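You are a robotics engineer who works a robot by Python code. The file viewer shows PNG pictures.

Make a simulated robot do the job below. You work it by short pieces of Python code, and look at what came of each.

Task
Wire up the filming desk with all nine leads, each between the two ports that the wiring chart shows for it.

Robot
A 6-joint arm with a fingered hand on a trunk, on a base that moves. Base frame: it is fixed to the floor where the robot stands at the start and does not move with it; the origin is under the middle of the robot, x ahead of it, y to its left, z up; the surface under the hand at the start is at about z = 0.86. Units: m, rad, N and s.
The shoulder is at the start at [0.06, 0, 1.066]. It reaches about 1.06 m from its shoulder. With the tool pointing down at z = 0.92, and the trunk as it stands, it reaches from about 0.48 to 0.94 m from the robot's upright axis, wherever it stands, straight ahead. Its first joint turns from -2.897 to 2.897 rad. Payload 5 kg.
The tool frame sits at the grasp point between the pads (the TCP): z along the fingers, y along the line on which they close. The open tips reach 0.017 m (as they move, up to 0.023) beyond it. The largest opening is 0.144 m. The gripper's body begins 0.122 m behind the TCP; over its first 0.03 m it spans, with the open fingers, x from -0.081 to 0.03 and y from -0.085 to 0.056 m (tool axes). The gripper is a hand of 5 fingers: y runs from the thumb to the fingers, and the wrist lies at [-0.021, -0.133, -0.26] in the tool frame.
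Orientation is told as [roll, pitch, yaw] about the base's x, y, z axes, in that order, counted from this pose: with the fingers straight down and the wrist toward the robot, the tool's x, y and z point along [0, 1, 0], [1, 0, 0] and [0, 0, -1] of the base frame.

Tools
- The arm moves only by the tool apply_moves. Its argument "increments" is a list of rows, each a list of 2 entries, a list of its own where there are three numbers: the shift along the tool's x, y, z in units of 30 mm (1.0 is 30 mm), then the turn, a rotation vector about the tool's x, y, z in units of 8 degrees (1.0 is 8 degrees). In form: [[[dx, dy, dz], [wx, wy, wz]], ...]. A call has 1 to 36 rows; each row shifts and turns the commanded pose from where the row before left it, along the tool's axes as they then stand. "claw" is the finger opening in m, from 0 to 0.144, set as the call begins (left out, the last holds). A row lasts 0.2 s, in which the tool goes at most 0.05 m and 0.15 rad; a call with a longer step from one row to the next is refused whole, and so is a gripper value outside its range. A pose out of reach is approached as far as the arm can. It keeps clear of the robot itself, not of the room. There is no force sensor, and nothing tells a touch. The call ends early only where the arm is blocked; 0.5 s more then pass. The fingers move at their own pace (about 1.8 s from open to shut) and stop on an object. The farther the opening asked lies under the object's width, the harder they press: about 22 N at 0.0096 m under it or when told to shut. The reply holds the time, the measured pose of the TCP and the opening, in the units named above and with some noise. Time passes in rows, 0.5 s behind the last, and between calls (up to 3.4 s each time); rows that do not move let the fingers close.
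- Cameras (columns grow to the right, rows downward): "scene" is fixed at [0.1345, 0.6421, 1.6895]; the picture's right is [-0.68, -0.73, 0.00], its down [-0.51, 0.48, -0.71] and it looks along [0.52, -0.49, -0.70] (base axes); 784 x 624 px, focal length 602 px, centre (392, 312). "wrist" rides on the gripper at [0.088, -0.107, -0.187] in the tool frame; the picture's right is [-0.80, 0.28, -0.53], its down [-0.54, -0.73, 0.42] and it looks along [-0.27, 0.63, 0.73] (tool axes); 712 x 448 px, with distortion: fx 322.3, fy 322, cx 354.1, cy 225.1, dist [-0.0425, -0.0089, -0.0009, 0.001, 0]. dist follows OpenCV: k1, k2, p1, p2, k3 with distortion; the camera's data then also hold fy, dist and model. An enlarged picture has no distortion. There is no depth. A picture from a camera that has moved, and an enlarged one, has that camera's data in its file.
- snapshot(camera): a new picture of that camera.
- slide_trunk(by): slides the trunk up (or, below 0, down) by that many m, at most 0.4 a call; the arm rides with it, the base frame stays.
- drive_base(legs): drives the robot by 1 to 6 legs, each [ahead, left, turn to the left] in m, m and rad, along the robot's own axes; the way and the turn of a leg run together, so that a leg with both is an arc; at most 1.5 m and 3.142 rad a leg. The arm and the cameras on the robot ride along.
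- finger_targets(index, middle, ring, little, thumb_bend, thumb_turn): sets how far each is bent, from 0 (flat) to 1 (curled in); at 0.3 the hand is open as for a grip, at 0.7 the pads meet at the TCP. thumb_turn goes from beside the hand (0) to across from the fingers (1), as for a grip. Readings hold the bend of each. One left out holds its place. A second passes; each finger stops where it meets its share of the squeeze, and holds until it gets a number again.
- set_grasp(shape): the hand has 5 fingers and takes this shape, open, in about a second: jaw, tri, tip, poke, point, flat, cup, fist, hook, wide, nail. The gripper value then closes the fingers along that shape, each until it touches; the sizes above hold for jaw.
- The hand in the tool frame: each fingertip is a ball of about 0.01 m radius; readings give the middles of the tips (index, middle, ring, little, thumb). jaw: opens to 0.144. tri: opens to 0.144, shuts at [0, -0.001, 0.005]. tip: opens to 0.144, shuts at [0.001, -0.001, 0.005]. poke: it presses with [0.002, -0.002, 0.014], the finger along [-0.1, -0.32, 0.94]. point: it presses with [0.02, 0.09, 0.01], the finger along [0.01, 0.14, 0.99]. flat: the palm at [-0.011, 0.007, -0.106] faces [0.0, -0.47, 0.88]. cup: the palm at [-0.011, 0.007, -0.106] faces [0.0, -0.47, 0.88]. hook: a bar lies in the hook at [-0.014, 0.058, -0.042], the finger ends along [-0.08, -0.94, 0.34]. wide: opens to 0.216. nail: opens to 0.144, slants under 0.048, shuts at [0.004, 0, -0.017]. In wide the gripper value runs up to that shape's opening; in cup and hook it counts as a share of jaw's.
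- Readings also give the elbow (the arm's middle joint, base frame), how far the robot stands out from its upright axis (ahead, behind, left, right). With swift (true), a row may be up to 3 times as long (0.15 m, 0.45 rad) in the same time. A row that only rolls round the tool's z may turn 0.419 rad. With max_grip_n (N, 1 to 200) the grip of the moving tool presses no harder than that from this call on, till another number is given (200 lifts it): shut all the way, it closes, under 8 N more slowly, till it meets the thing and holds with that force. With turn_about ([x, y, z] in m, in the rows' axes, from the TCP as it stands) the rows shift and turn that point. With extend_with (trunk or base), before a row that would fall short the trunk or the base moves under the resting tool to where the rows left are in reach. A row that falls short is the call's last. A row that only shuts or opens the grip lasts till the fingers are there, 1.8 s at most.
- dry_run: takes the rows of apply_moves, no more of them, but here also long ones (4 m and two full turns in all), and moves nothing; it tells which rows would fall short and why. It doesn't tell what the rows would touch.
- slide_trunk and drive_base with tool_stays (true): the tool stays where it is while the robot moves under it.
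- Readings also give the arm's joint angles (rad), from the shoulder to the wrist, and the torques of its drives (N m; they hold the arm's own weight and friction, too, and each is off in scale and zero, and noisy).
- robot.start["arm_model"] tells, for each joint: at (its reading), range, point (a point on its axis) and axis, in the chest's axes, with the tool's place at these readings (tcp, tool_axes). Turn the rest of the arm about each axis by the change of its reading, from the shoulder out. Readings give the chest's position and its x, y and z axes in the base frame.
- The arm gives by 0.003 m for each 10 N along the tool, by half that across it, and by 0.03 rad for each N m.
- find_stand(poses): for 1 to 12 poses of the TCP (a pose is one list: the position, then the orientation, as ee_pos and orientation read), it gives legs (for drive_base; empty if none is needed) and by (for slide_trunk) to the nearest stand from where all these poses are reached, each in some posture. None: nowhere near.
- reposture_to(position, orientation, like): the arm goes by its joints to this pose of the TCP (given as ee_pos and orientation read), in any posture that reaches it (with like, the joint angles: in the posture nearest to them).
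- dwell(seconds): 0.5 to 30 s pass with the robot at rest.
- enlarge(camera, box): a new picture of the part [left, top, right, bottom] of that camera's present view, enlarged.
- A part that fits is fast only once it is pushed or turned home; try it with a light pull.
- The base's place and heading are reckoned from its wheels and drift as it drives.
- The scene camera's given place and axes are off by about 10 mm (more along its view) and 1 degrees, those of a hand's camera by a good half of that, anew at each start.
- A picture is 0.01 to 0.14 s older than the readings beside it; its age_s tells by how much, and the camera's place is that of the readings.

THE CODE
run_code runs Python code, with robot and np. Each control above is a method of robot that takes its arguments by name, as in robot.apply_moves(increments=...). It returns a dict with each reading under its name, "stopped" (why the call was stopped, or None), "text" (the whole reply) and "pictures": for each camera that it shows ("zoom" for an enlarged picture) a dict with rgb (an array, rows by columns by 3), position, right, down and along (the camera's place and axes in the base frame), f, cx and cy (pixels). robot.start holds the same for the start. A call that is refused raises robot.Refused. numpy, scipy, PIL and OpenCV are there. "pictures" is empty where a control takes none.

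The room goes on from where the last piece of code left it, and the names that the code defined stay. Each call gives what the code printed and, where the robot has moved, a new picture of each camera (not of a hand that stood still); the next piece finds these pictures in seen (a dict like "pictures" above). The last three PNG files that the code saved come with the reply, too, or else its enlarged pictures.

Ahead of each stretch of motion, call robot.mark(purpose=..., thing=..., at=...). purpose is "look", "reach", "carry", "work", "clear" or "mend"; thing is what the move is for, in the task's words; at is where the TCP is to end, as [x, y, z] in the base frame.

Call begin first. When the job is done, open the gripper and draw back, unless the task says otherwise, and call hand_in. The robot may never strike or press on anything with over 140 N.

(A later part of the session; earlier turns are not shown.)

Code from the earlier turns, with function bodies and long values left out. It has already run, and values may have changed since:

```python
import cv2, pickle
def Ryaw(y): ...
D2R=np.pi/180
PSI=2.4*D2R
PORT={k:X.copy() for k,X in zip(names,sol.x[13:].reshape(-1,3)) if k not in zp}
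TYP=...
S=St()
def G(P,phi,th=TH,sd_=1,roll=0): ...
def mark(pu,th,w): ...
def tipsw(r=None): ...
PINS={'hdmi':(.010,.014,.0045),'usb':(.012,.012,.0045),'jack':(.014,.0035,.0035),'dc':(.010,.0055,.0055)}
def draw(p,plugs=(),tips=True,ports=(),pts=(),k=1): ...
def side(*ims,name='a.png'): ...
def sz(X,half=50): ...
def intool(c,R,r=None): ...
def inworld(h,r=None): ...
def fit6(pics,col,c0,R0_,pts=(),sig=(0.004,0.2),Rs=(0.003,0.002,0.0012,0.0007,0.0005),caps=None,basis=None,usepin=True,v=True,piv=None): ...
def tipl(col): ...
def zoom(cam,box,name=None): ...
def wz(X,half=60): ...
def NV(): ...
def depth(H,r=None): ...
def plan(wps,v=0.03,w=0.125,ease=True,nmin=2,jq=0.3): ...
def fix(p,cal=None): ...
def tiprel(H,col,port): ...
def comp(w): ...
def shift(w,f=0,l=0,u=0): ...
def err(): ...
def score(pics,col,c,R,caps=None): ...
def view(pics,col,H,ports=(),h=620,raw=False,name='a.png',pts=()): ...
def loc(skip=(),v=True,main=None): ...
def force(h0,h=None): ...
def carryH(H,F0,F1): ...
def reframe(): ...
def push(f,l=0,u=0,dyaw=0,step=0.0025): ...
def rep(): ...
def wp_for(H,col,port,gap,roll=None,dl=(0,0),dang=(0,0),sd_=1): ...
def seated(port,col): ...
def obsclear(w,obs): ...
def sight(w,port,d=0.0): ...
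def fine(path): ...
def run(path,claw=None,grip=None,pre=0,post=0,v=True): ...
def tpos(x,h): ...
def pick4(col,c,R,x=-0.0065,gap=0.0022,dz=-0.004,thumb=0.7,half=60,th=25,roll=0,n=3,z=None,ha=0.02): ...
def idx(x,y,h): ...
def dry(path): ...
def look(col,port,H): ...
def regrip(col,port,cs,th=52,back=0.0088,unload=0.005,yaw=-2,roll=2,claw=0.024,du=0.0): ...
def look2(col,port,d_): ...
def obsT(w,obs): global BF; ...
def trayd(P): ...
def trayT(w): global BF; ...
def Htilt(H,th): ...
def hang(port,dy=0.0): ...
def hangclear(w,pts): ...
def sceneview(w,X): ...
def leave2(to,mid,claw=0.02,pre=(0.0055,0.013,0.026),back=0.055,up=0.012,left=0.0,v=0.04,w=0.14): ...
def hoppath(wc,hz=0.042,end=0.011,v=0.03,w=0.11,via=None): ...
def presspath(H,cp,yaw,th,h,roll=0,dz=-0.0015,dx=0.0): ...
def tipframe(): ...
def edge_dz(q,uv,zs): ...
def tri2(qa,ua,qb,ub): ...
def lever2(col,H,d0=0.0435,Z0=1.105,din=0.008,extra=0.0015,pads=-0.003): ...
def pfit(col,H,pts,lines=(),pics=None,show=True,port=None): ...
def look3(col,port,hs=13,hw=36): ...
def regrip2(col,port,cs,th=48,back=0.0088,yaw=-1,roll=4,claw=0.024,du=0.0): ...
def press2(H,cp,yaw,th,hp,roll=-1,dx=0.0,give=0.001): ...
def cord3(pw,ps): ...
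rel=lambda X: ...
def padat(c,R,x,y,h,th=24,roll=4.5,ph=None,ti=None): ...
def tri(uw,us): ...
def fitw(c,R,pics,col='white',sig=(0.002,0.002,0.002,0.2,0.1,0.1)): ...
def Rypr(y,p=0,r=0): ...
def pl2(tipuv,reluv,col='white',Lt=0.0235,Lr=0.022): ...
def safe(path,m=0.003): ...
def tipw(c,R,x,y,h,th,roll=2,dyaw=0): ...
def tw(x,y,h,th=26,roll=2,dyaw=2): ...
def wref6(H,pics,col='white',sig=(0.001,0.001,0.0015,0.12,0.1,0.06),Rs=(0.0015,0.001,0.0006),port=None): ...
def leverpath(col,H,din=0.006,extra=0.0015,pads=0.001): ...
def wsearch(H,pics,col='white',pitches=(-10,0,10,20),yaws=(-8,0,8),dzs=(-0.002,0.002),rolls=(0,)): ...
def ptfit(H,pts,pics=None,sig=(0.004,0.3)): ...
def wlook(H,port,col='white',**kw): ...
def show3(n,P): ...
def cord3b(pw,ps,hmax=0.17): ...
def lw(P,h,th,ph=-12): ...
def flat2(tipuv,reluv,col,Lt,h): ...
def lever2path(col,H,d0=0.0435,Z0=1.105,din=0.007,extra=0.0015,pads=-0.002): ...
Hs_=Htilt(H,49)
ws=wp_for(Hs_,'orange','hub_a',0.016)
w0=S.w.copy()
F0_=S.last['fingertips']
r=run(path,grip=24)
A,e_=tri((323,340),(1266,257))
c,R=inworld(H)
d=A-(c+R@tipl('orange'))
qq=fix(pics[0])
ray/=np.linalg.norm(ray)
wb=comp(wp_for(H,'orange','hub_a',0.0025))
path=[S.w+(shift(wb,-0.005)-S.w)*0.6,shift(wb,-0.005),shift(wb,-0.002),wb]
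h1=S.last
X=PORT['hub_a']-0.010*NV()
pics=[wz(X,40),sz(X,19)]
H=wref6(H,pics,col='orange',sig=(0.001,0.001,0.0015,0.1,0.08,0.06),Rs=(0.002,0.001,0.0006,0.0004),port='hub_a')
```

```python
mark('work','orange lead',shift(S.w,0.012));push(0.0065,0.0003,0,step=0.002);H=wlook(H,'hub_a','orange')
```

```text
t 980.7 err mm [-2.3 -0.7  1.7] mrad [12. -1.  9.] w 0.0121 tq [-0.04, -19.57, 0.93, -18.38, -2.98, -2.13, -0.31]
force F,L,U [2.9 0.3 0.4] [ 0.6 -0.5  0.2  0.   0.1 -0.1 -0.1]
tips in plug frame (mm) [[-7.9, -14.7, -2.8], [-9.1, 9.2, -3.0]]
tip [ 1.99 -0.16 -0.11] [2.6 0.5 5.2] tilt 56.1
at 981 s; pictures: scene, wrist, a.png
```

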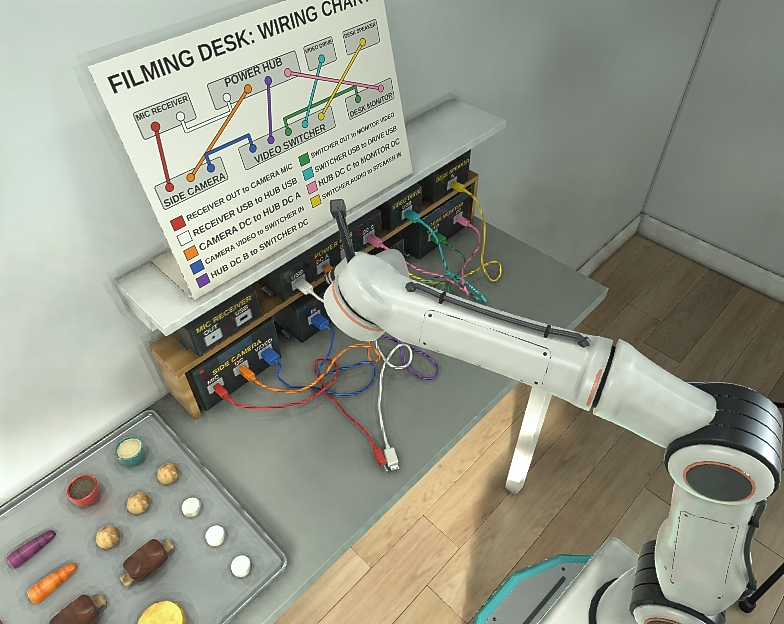

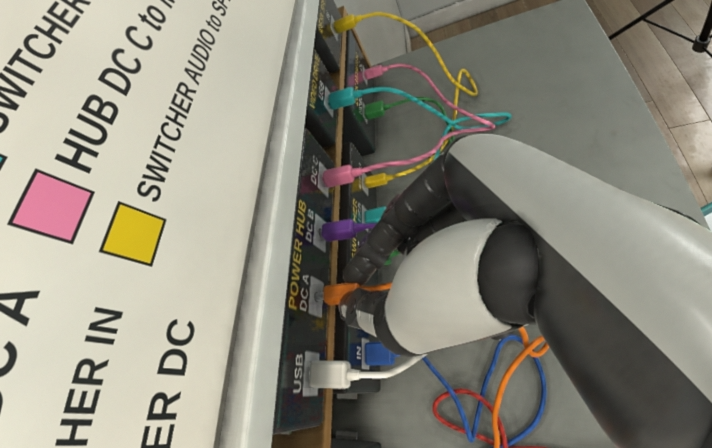

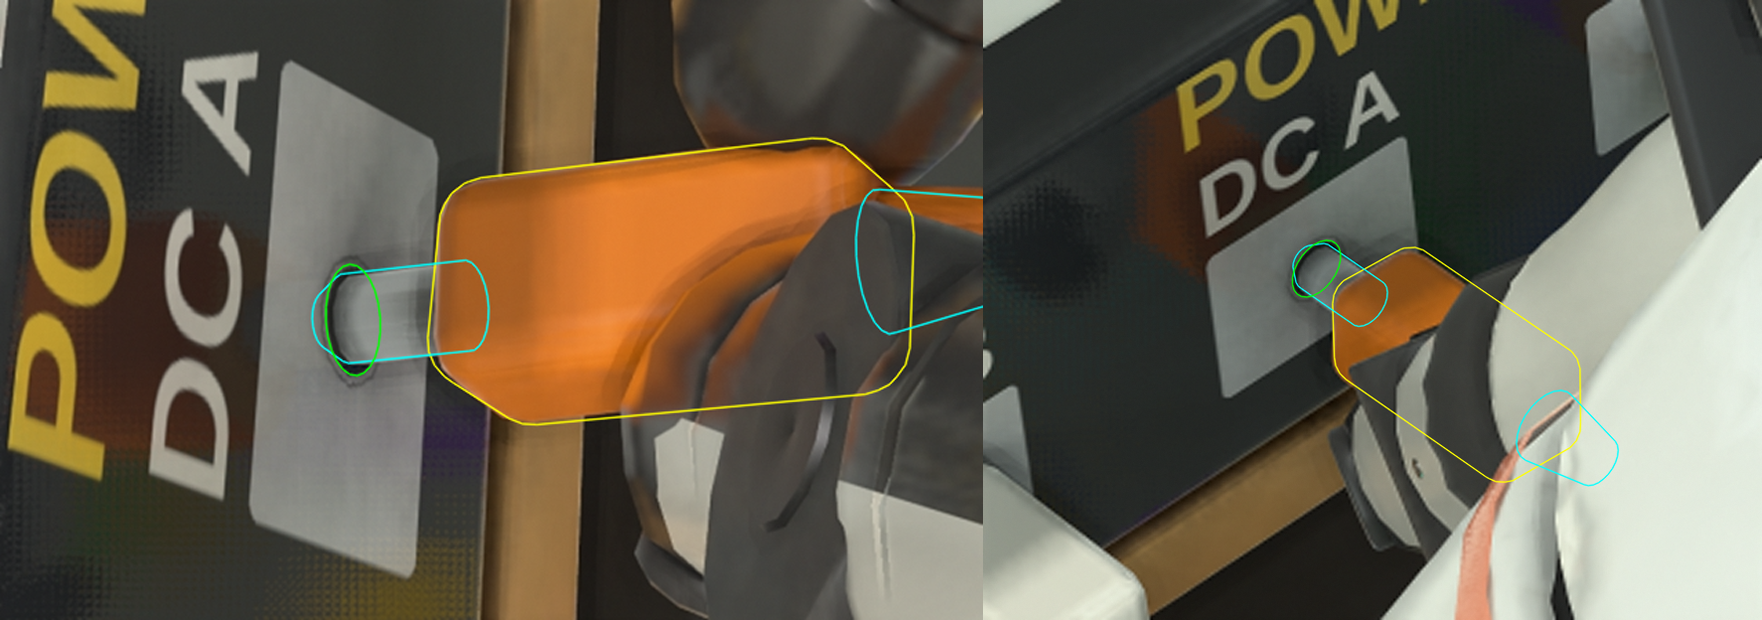

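```python
push(0.007,0.0003,-0.0004,step=0.0024);H=wlook(H,'hub_a','orange')
```

```text
t 981.8 err mm [-6.  -0.9  3.6] mrad [13.  1.  4.] w 0.013 tq [-0.72, -17.13, 0.93, -19.75, -3.31, -3.65, -0.18]
force F,L,U [11.2  1.2  0.3] [ 0.2  0.1  0.2 -0.3  0.   0.  -0. ]
tips in plug frame (mm) [[-6.8, -16.4, -2.6], [-8.4, 7.8, -1.3]]
tip [ 3.9  -0.02  0.79] [3.2 0.6 5.8] tilt 56.3
at 982 s; pictures: scene, wrist, a.png
```

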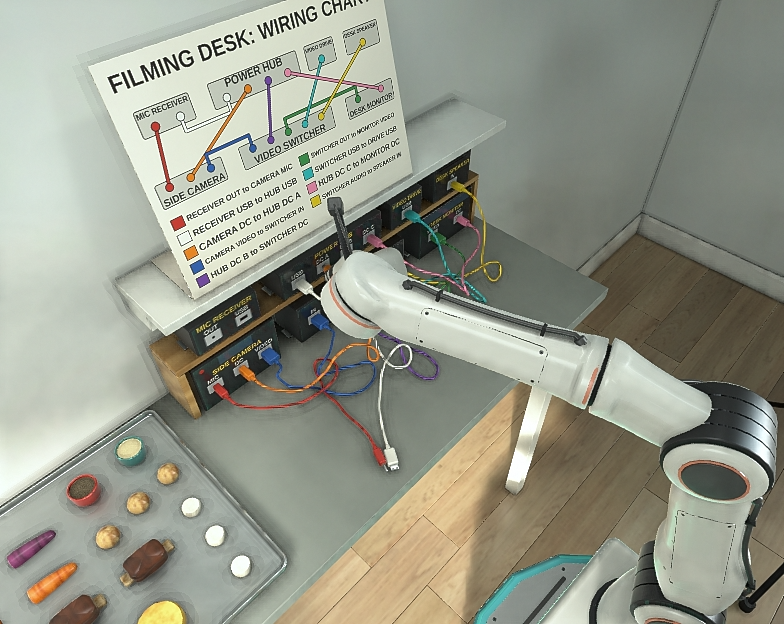

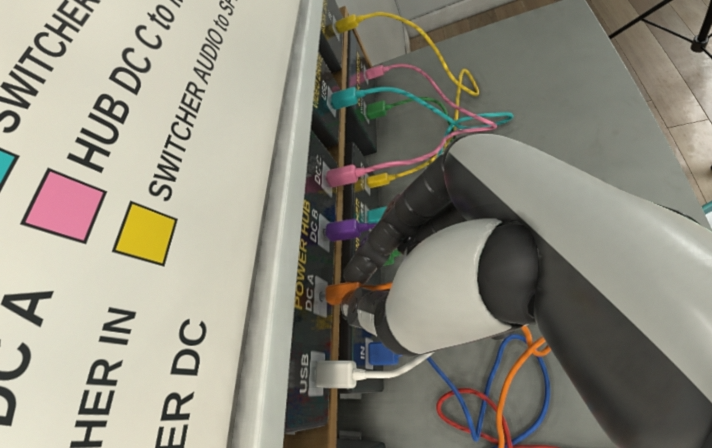

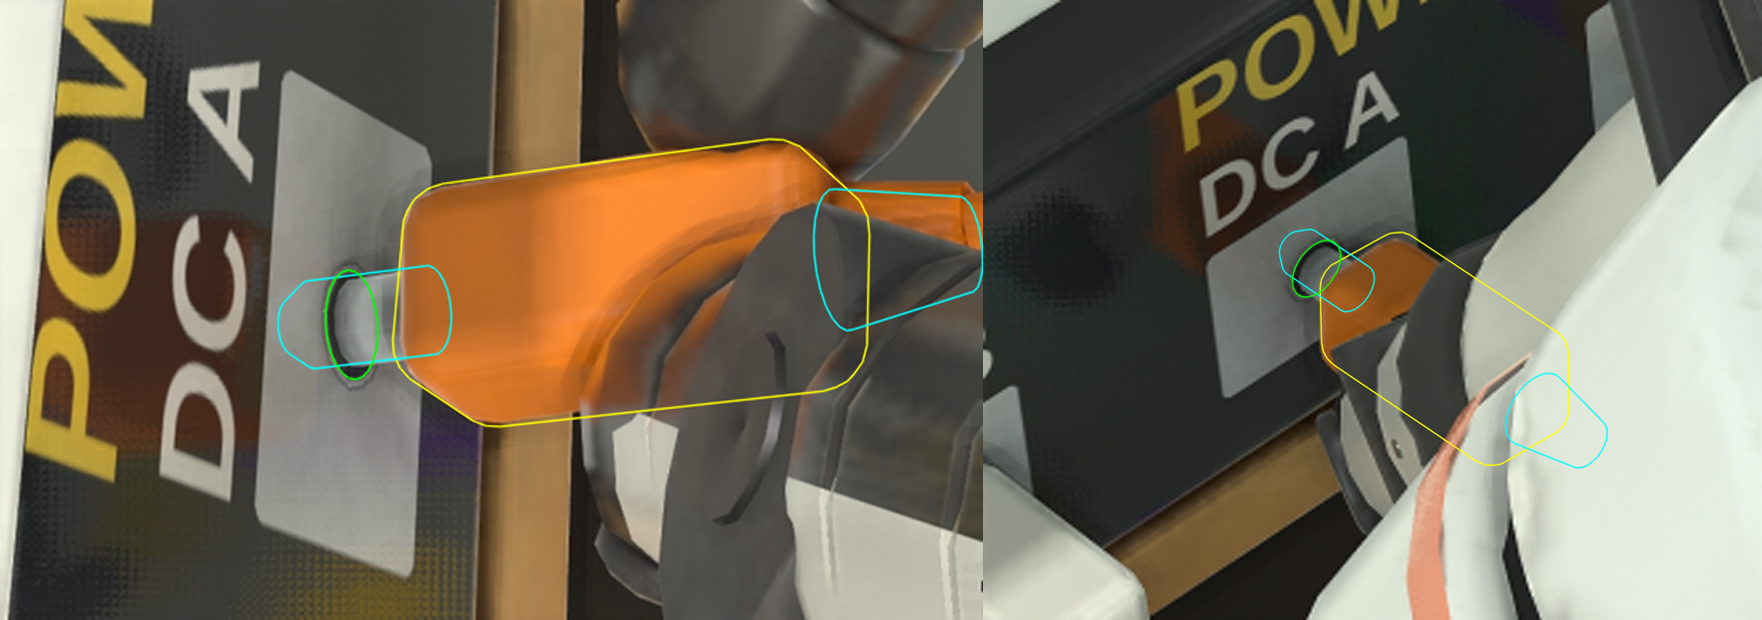

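```python
push(0.005,0.0008,-0.0014,step=0.0018);H=wlook(H,'hub_a','orange')
```

```text
t 982.7 err mm [-9.4 -0.4  4.9] mrad [15.  3.  0.] w 0.0131 tq [-1.4, -16.38, 0.88, -19.78, -3.44, -4.36, -0.29]
force F,L,U [14.7  2.   0.1] [-0.  -0.   0.1  0.  -0.1 -0.  -0.1]
tips in plug frame (mm) [[-6.3, -15.2, -2.6], [-7.7, 9.0, -2.6]]
tip [ 4.3  -0.09  0.43] [2.4 0.2 5.8] tilt 55.7
at 983 s; pictures: scene, wrist, a.png
```

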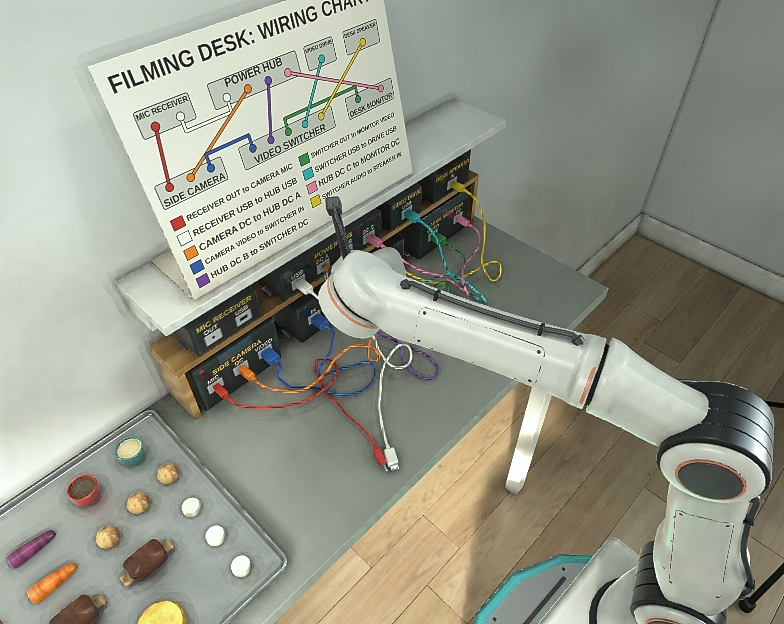

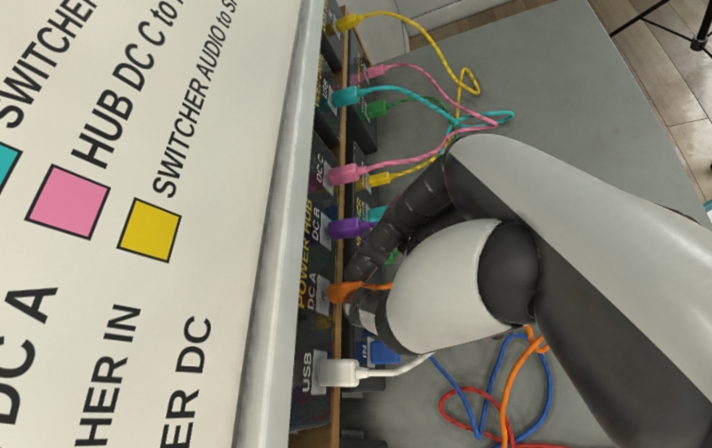

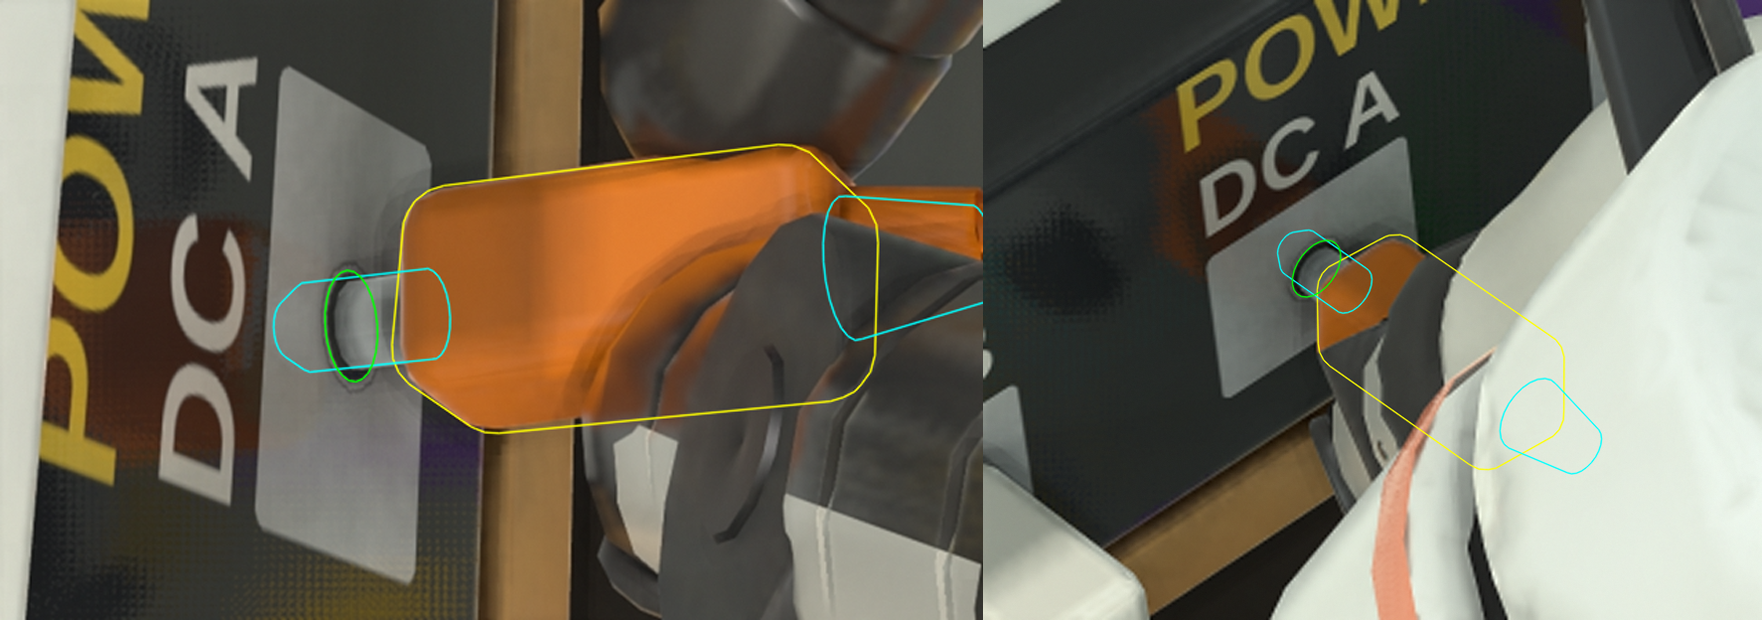

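```python
X=PORT['hub_a']-0.022*NV();pics=[wz(X,46),sz(X,22)];view(pics,'orange',H,['hub_a'],raw=True,name='b.png')
out=[]
for pit in(-4,0,4,8):
    R=Rypr(3,pit,5);L=0.024-0.004;c=PORT['hub_a']-L*R[:,0]
    c,R=fit6(pics[:1],'orange',c,R,sig=(0.002,0.0004,0.0004,0.2,0.1,0.1),piv=np.array([L,0,0]),usepin=False,v=False,Rs=(0.0015,0.001,0.0006,0.0004));h=intool(c,R);print('%.2f'%score(pics[:1],'orange',c,R),*tiprel(h,'orange','hub_a'),end=' ');depth(h);out.append((score(pics[:1],'orange',c,R),h))
H=max(out,key=lambda o:o[0])[1];view(pics,'orange',H,['hub_a'])
```

```text
0.77 [4.85 0.01 0.44] [ 4.4 -4.6  4.1] tips in plug frame (mm) [[-7.6, -13.9, -0.6], [-8.0, 10.2, 0.2]]
0.74 [ 4.63 -0.01  0.23] [ 3.8 -2.4  4.8] tips in plug frame (mm) [[-7.1, -14.3, -1.4], [-7.9, 9.9, -0.9]]
0.68 [ 4.22 -0.08 -0.03] [2.8 1.  4.9] tips in plug frame (mm) [[-6.3, -14.9, -2.9], [-7.6, 9.2, -2.5]]
0.65 [ 3.84 -0.12 -0.23] [1.9 4.  5.1] tips in plug frame (mm) [[-5.4, -15.5, -4.1], [-7.2, 8.7, -3.9]]
at 983 s; pictures: b.png, a.png
```

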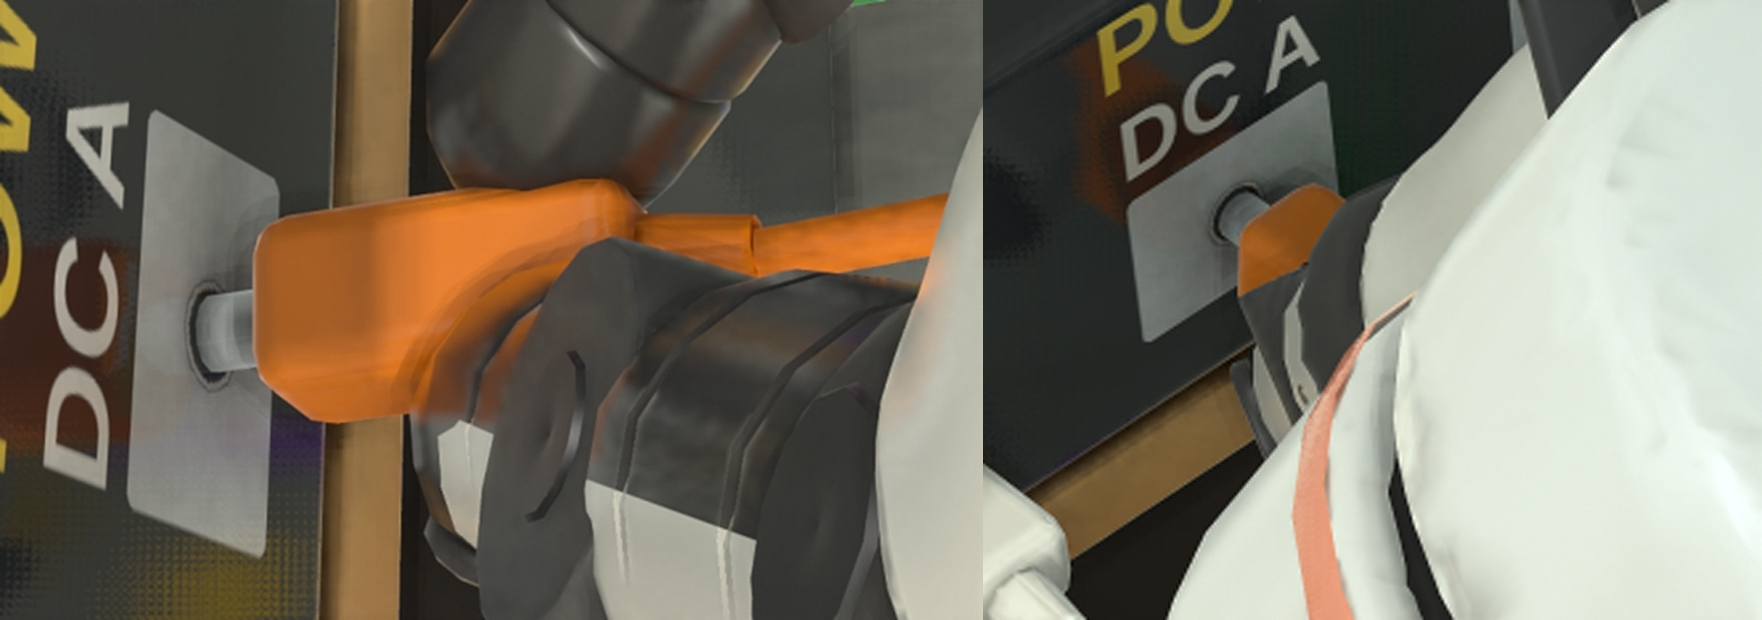

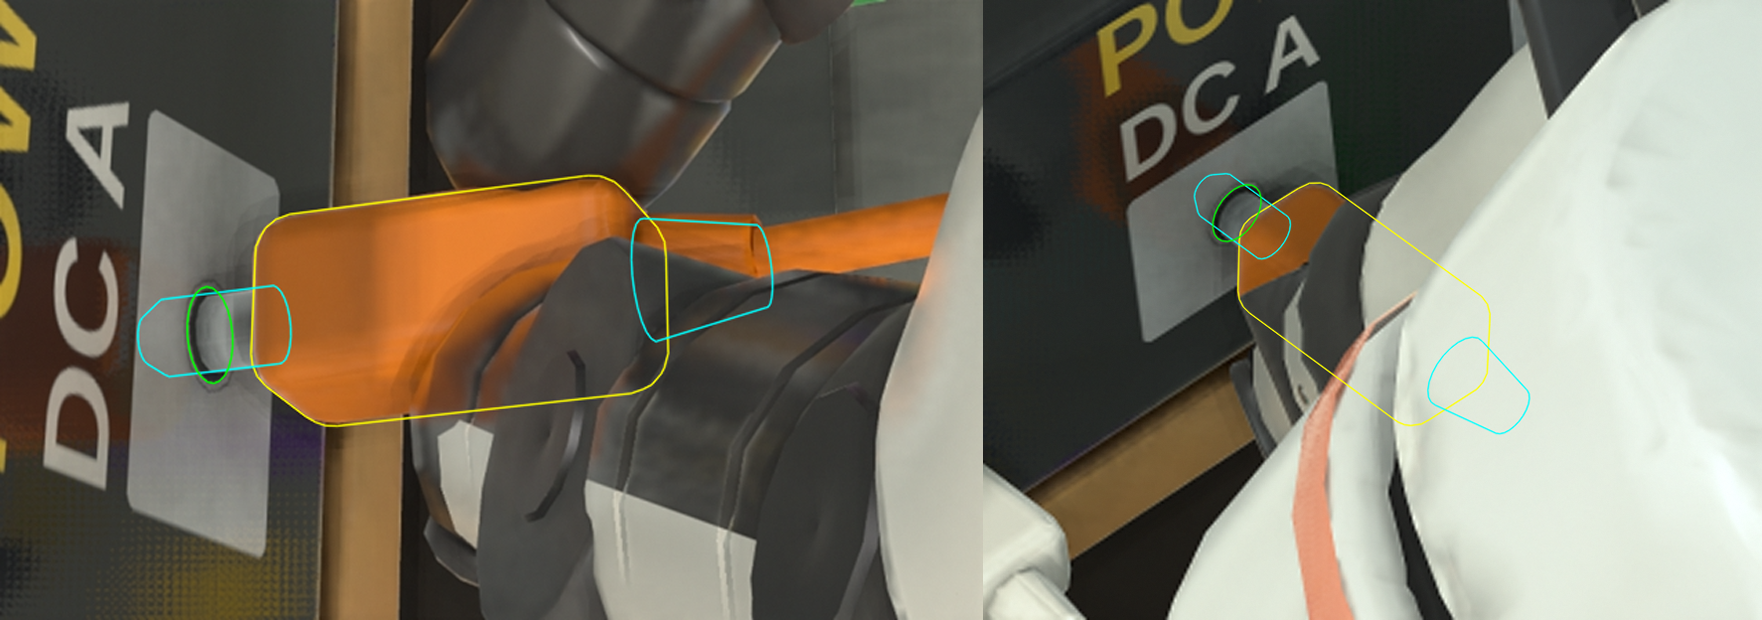

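```python
for pit in(-6,-9,-12,-15):
    R=Rypr(5,pit,5);L=0.024-0.005;c=PORT['hub_a']-L*R[:,0]
    c,R=fit6(pics[:1],'orange',c,R,sig=(0.002,0.0004,0.0004,0.2,0.1,0.1),piv=np.array([L,0,0]),usepin=False,v=False,Rs=(0.0015,0.001,0.0006,0.0004));h=intool(c,R);print('%.2f'%score(pics[:1],'orange',c,R),*tiprel(h,'orange','hub_a'),end=' ');depth(h);out.append((score(pics[:1],'orange',c,R),h))
H=max(out,key=lambda o:o[0])[1];view(pics,'orange',H,['hub_a'])
```

```text
0.76 [5.02 0.06 0.58] [ 4.8 -6.   3.6] tips in plug frame (mm) [[-7.9, -13.7, 0.0], [-8.1, 10.5, 1.0]]
0.78 [5.14 0.09 0.75] [ 5.3 -7.7  3.2] tips in plug frame (mm) [[-8.2, -13.4, 0.7], [-8.1, 10.8, 1.8]]
0.77 [5.26 0.13 0.92] [ 5.8 -9.3  2.7] tips in plug frame (mm) [[-8.4, -13.1, 1.3], [-8.0, 11.0, 2.6]]
0.75 [5.41 0.19 1.18] [  6.4 -11.5   2.3] tips in plug frame (mm) [[-8.7, -12.8, 2.2], [-8.0, 11.4, 3.7]]
at 983 s; pictures: a.png
```

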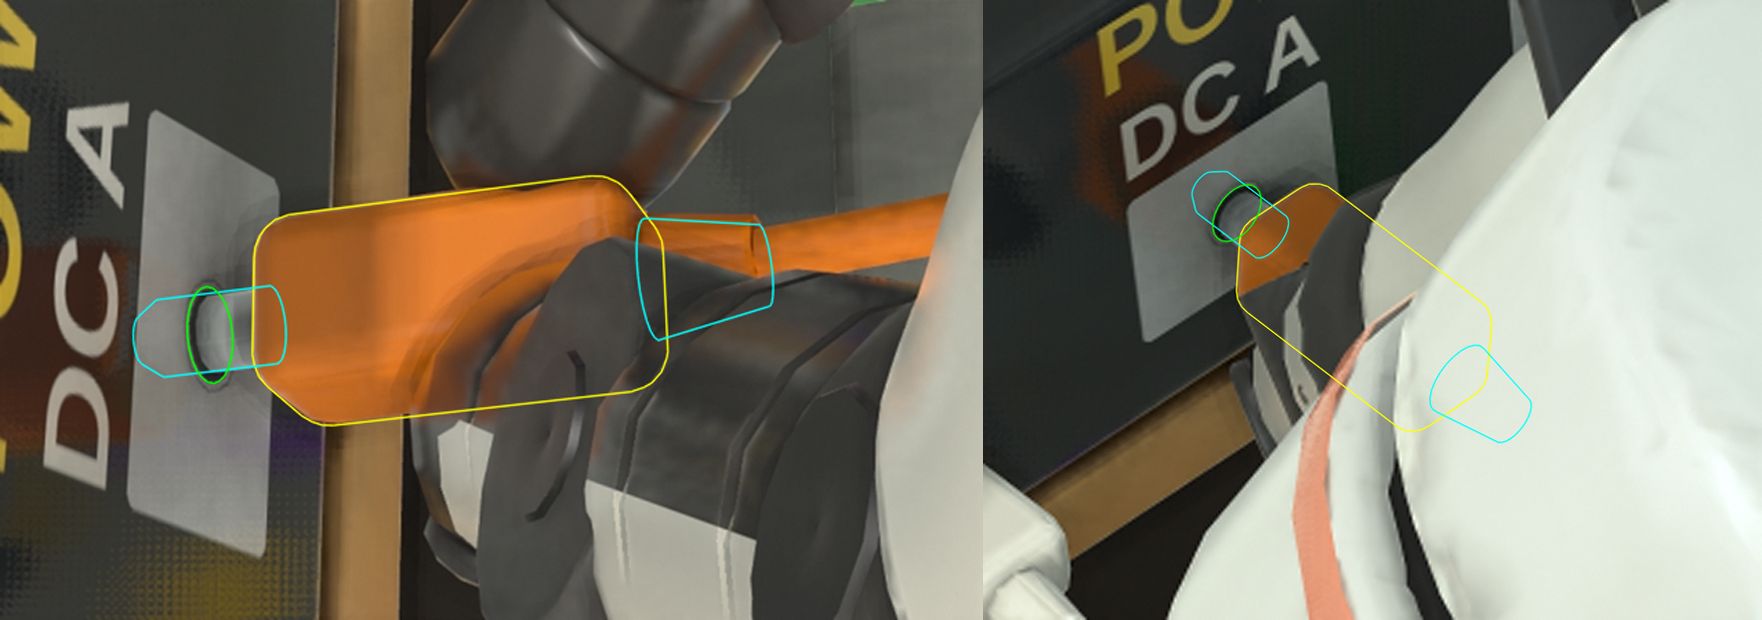

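```python
w0=S.w.copy()
def sw(f,l,u,dy,dt): w=shift(w0,f,l,u);w[3]+=dy;w[4]+=dt;return w
path=[sw(-0.003,0.0002,0.001,-0.5,-1.5),sw(-0.004,0.0008,0.003,-1.5,-4),sw(-0.002,0.0012,0.0042,-2.2,-6),sw(0.0,0.0012,0.0042,-2.2,-6)];safe(path);run(path);print(force(h1)[0])
def pinfit(col,port,d0=0.006,pits=(-6,0,6),ro=5):
    loc(main=port,v=False);X=PORT[port]-0.018*NV();pics=[wz(X,46),sz(X,22)];out=[];Lt=0.014+PINS[TYP[col]][0]
    for pit in pits:
      for d_ in d0 if isinstance(d0,tuple) else (d0,):
        R=Rypr(PSI/D2R,pit,ro);L=Lt-d_;c=PORT[port]-L*R[:,0]
        c,R=fit6(pics[:1],col,c,R,sig=(0.002,0.0004,0.0004,0.2,0.12,0.1),piv=np.array([L,0,0]),usepin=False,v=False,Rs=(0.0015,0.001,0.0006,0.0004));out.append((score(pics[:1],col,c,R),intool(c,R)))
    out.sort(key=lambda o:-o[0])
    for sc,h in out[:3]: print('%.2f'%sc,*tiprel(h,col,port),end=' ');depth(h)
    view(pics,col,out[0][1],[port]);return out[0][1]
H=pinfit('orange','hub_a',d0=(0.005,0.008))
```

```text
rows 4 clear rack/shelf/chart/table [0.003 0.011 0.028 0.118] [(3, 1), (3, 6), (3, 7), (0, 13)] lim 0.75 q6 1.46 dq 0.08 err 0.0000 [-0.37  0.23  1.27 -1.23  1.6   2.11]
Traceback (most recent call last):
  File "code641", line 3, in <module>
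    path=[sw(-0.003,0.0002,0.001,-0.5,-1.5),sw(-0.004,0.0008,0.003,-1.5,-4),sw(-0.002,0.0012,0.0042,-2.2,-6),sw(0.0,0.0012,0.0042,-2.2,-6)];safe(path);run(path);print(force(h1)[0])
                                                                                                                                            ~~~~^^^^^^
  File "code556", line 3, in safe
    if b[:3].min()<m or b[3]<-0.002 or lim<0 or err>0.002: raise RuntimeError('unsafe')
                                                           ^^^^^^^^^^^^^^^^^^^^^^^^^^^^
RuntimeError: unsafe
at 983 s; pictures: none, as the robot has not moved
```

```python
safe(path,0.002);run(path);print(force(h1)[0])
def pinfit(col,port,d0=0.006,pits=(-6,0,6),ro=5):
    loc(main=port,v=False);X=PORT[port]-0.018*NV();pics=[wz(X,46),sz(X,22)];out=[];Lt=0.014+PINS[TYP[col]][0]
    for pit in pits:
      for d_ in d0 if isinstance(d0,tuple) else (d0,):
        R=Rypr(PSI/D2R,pit,ro);L=Lt-d_;c=PORT[port]-L*R[:,0]
        c,R=fit6(pics[:1],col,c,R,sig=(0.002,0.0004,0.0004,0.2,0.12,0.1),piv=np.array([L,0,0]),usepin=False,v=False,Rs=(0.0015,0.001,0.0006,0.0004));out.append((score(pics[:1],col,c,R),intool(c,R)))
    out.sort(key=lambda o:-o[0])
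    for sc,h in out[:3]: print('%.2f'%sc,*tiprel(h,col,port),end=' ');depth(h)
    view(pics,col,out[0][1],[port]);return out[0][1]
H=pinfit('orange','hub_a',d0=(0.005,0.008))
```

```text
rows 4 clear rack/shelf/chart/table [0.003 0.011 0.028 0.118] [(3, 1), (3, 6), (3, 7), (0, 13)] lim 0.75 q6 1.46 dq 0.08 err 0.0000 [-0.37  0.23  1.27 -1.23  1.6   2.11]
t 984.0 err mm [-5.6 -1.1  3.8] mrad [14. -1.  1.] w 0.0131 tq [-1.64, -19.68, 1.02, -17.98, -2.89, -3.07, -0.3]
[6.6 2.2 0.7]
0.48 [ 8.76 -0.16 -0.21] [1.5 1.6 3.8] tips in plug frame (mm) [[-7.1, -14.0, -0.6], [-8.2, 10.0, 0.8]]
0.47 [ 8.23 -0.27 -0.71] [0.5 5.  4.4] tips in plug frame (mm) [[-6.2, -14.5, -1.7], [-7.9, 9.5, -0.6]]
0.47 [4.64 0.06 0.51] [ 3.4 -6.1  8.3] tips in plug frame (mm) [[-3.5, -12.8, 3.4], [-3.4, 11.3, 3.0]]
at 984 s; pictures: scene, wrist, a.png
```

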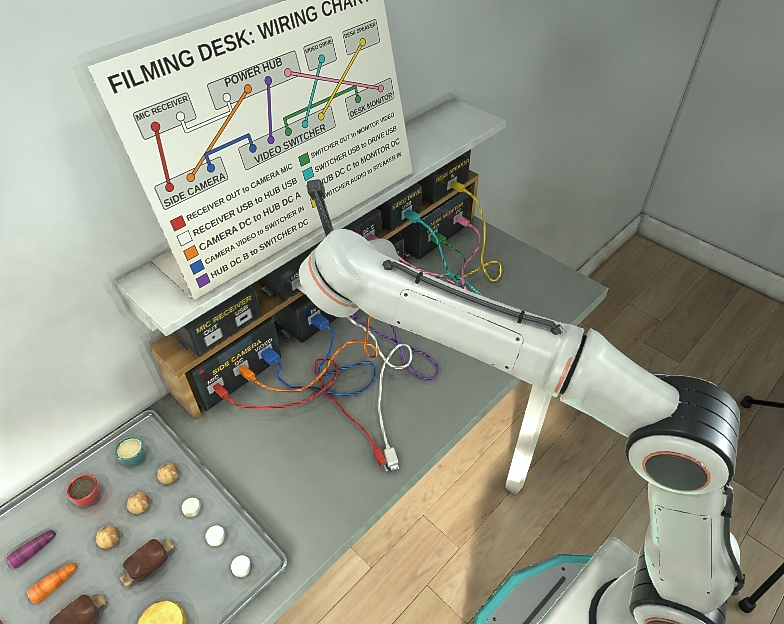

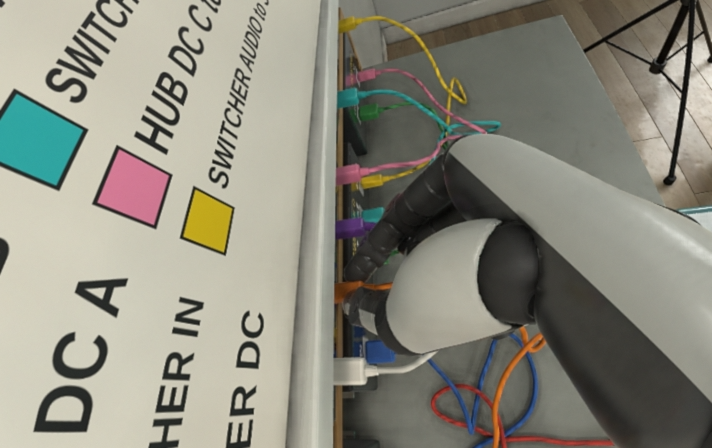

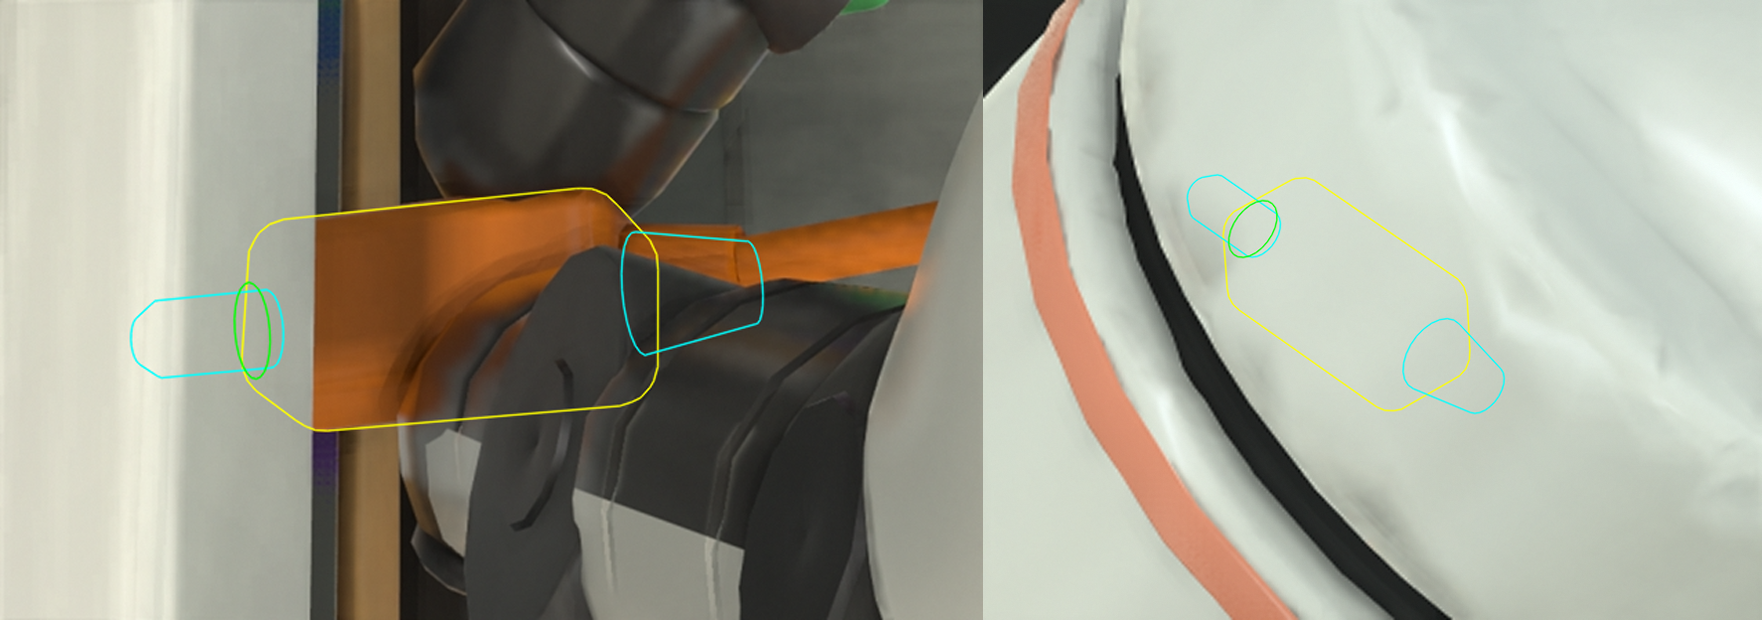

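```python
def pads_d(port): return ((tipsw()[[0,4]]-(PORT[port]-0.014*NV()))@Ryaw(PSI)*1000).round(1).tolist()
print(pads_d('hub_a'),S.last['ee_pos']);push(0.004,0.0,0.0,step=0.002);print(pads_d('hub_a'),S.last['ee_pos'])
Hs=intool(PORT['hub_a']-0.014*NV(),Rypr(PSI/D2R,0,4));X=PORT['hub_a']-0.018*NV();view([wz(X,46),zoom('wrist',[300,150,420,420])],'orange',Hs,['hub_a'])
```

```text
[[-8.6, -13.6, -0.9], [-9.2, 10.3, 2.2]] [np.float64(0.7298), np.float64(0.2155), np.float64(1.0145)]
t 984.7 err mm [-8.8  0.3  3.1] mrad [16.  1. -3.] w 0.0131 tq [-0.64, -18.81, 0.74, -19.02, -3.45, -4.39, -0.22]
force F,L,U [13.3  1.4  1.1] [ 0.3 -1.5 -0.   1.   0.  -0.1 -0.2]
[[-7.8, -12.1, -1.6], [-8.5, 12.1, 0.5]] [0.7306, 0.217, 1.0138]
at 985 s; pictures: scene, wrist, a.png
```

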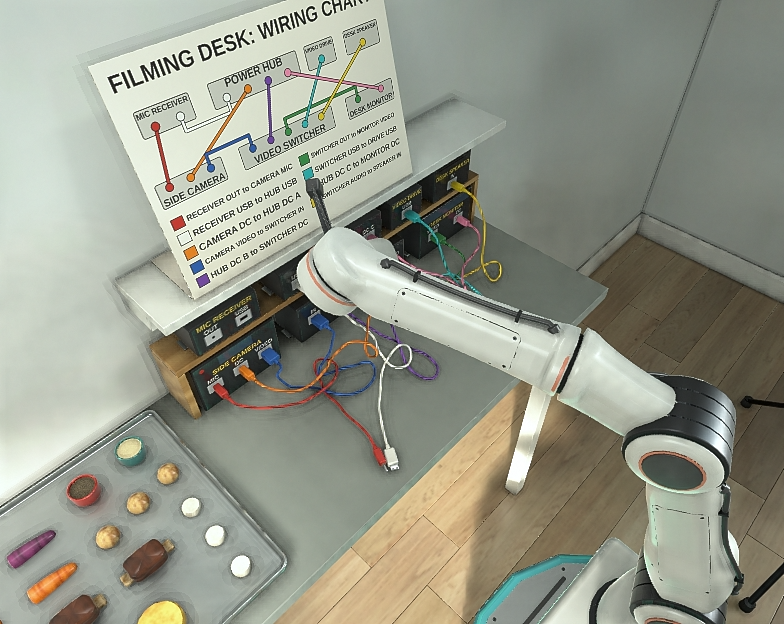

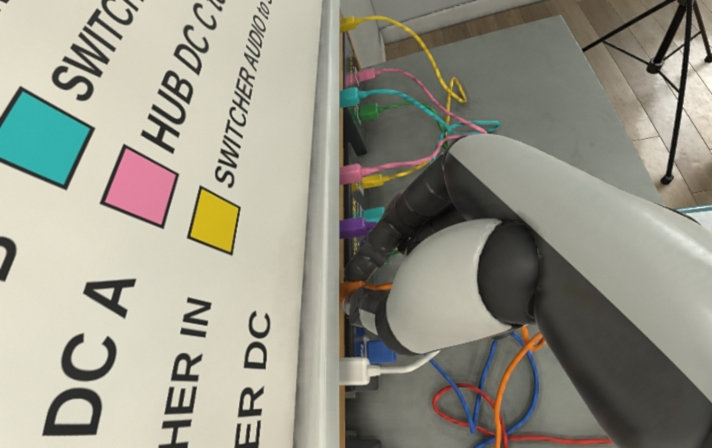

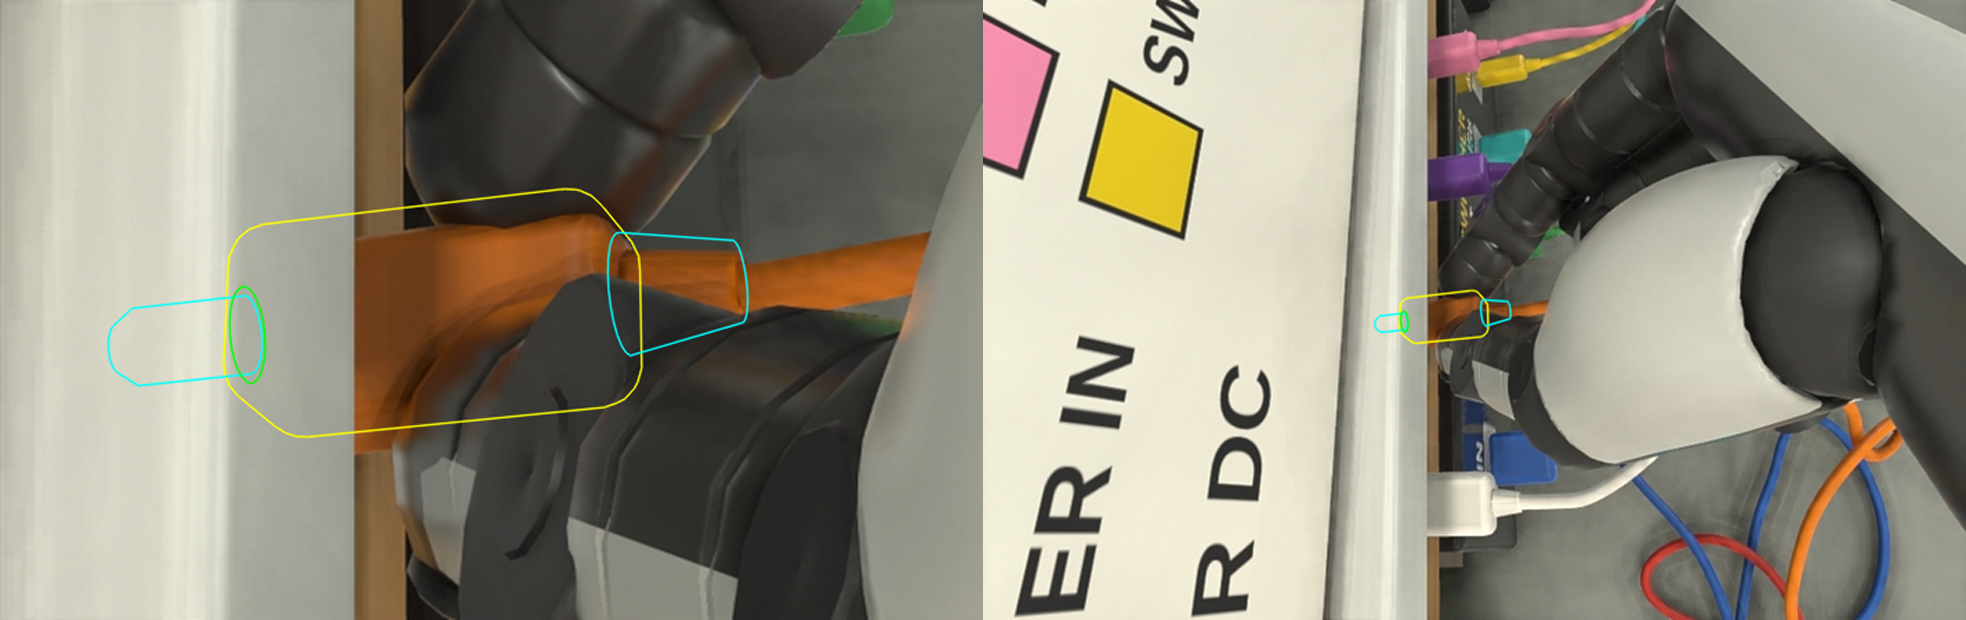

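```python
push(-0.012,0,0.0005,step=0.004);print(pads_d('hub_a'))
loc(main='hub_a');Hs=intool(PORT['hub_a']-0.014*NV(),Rypr(PSI/D2R,0,4));view([wz(X,46)],'orange',Hs,['hub_a'])
```

```text
t 985.5 err mm [ 0.  -0.4  1.8] mrad [12. -4.  4.] w 0.013 tq [-0.46, -23.04, 0.81, -16.62, -2.39, -0.61, -0.38]
force F,L,U [-6.3  0.8  1. ] [ 0.8 -1.8  0.1  0.9  0.2 -0.2 -0. ]
[[-10.9, -13.2, -2.3], [-10.2, 10.8, 1.2]]
loc d [0. 0. 0.] [0. 0. 0.] +- [2. 2. 2.] {}
at 986 s; pictures: scene, wrist, a.png
```

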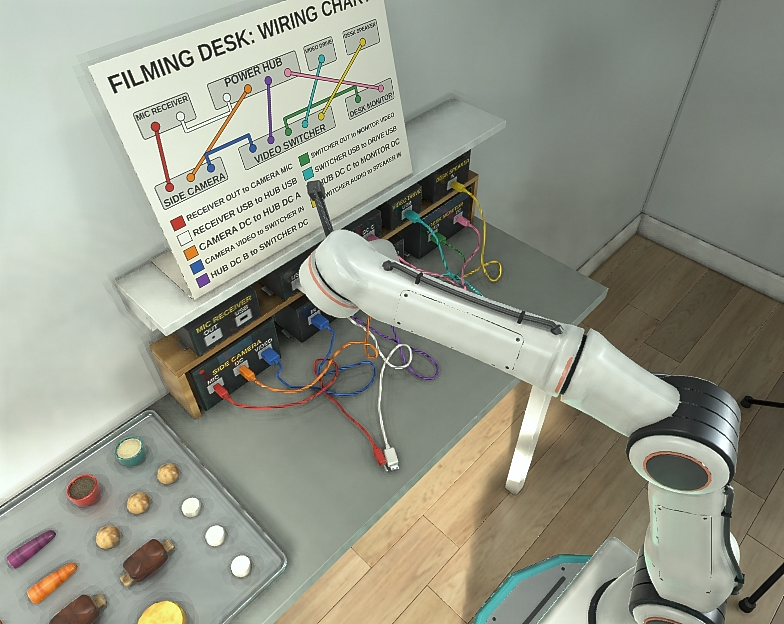

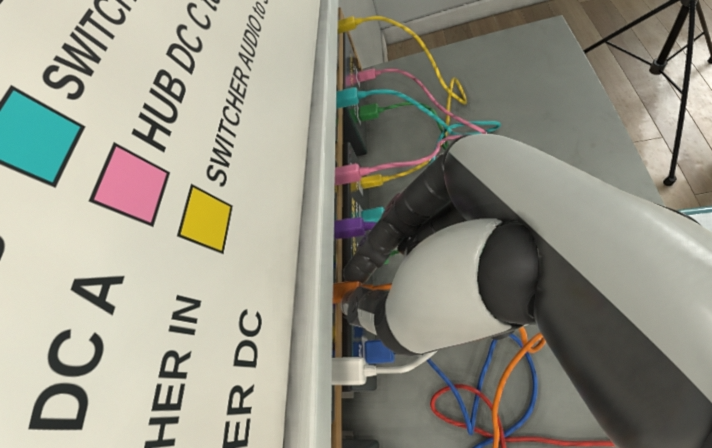

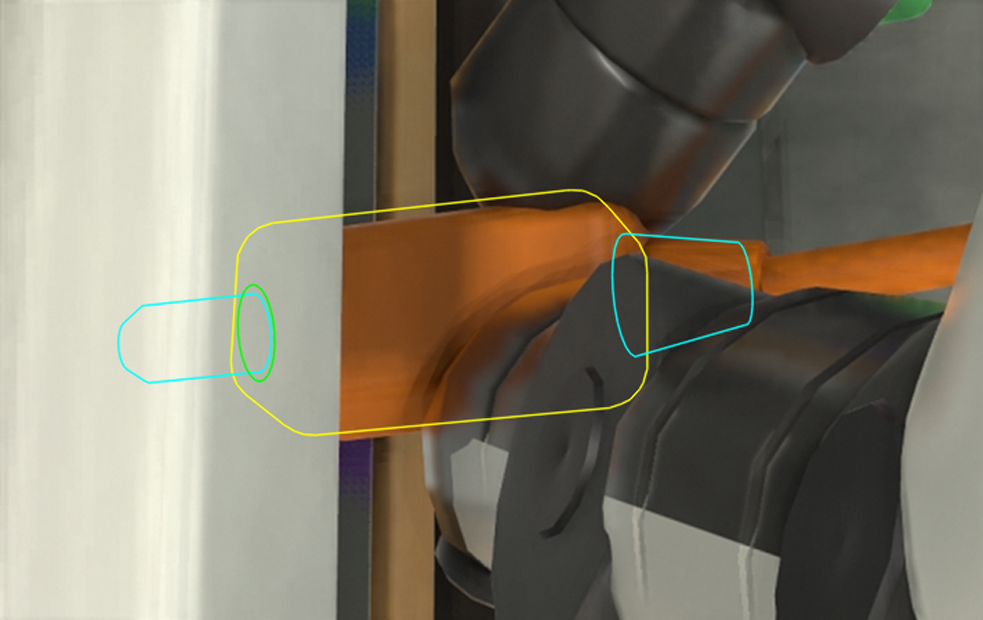

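```python
push(0.008,0,0,step=0.004);w0=shift(S.w,-0.004);run([w0],v=False);tipframe();w0=S.w.copy()
Pb=PORT['hub_b']-(0.014+0.002+0.0085)*NV();wr=G(Pb,0,55,1,3);print(obsclear(wr,[seated('hub_a','orange'),seated('hub_c','pink')]),sight(wr,'hub_b'))
wa=shift(wr,-0.020,0,0.010)
first=[w0,shift(w0,-0.004),shift(w0,-0.015,0,0.004)];S.w=first[-1]
try: path=first+plan([shift(w0,-0.030,-0.004,0.022),shift(wa,-0.008,0.006,0.016),wa],v=0.022)
finally: S.w=w0
safe(path);mark('clear','orange lead',path[3]);run(path[:4],claw=0.021,grip=10,v=False);S.thing='purple lead';mark('mend','purple lead',wr);run(path[4:])
loc(main='hub_b');X=(PORT['hub_a']+PORT['hub_b'])/2-0.012*NV();pics=[wz(X,80),sz(X,36)];S.pics=pics
side(*[cv2.resize(i,None,fx=620/i.shape[0],fy=620/i.shape[0]) for i in [draw(p,[seated('hub_a','orange'),seated('hub_b','purple')],tips=False) for p in pics]])
```

```text
t 986.2 err mm [-4.6 -1.3  2.8] mrad [18. -4.  2.] w 0.013 tq [-0.34, -19.66, 0.96, -17.87, -2.94, -2.56, -0.33]
force F,L,U [4.8 0.7 0.2] [ 0.5 -1.2  0.2  0.6  0.1 -0.1 -0.1]
[('orange', 0.0052, 5), ('pink', 0.0035, 9)] (0.015, array([-0.12 ,  0.109,  0.186]))
rows 10 clear rack/shelf/chart/table [-0.     0.012  0.031  0.129] [(0, 1), (0, 6), (0, 7), (0, 13)] lim 0.76 q6 1.37 dq 0.10 err 0.0000 [-0.34  0.01  1.64 -1.43  1.37  2.24]
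Traceback (most recent call last):
  File "code645", line 7, in <module>
    safe(path);mark('clear','orange lead',path[3]);run(path[:4],claw=0.021,grip=10,v=False);S.thing='purple lead';mark('mend','purple lead',wr);run(path[4:])
    ~~~~^^^^^^
  File "code556", line 3, in safe
    if b[:3].min()<m or b[3]<-0.002 or lim<0 or err>0.002: raise RuntimeError('unsafe')
                                                           ^^^^^^^^^^^^^^^^^^^^^^^^^^^^
RuntimeError: unsafe
at 987 s; pictures: scene, wrist
```

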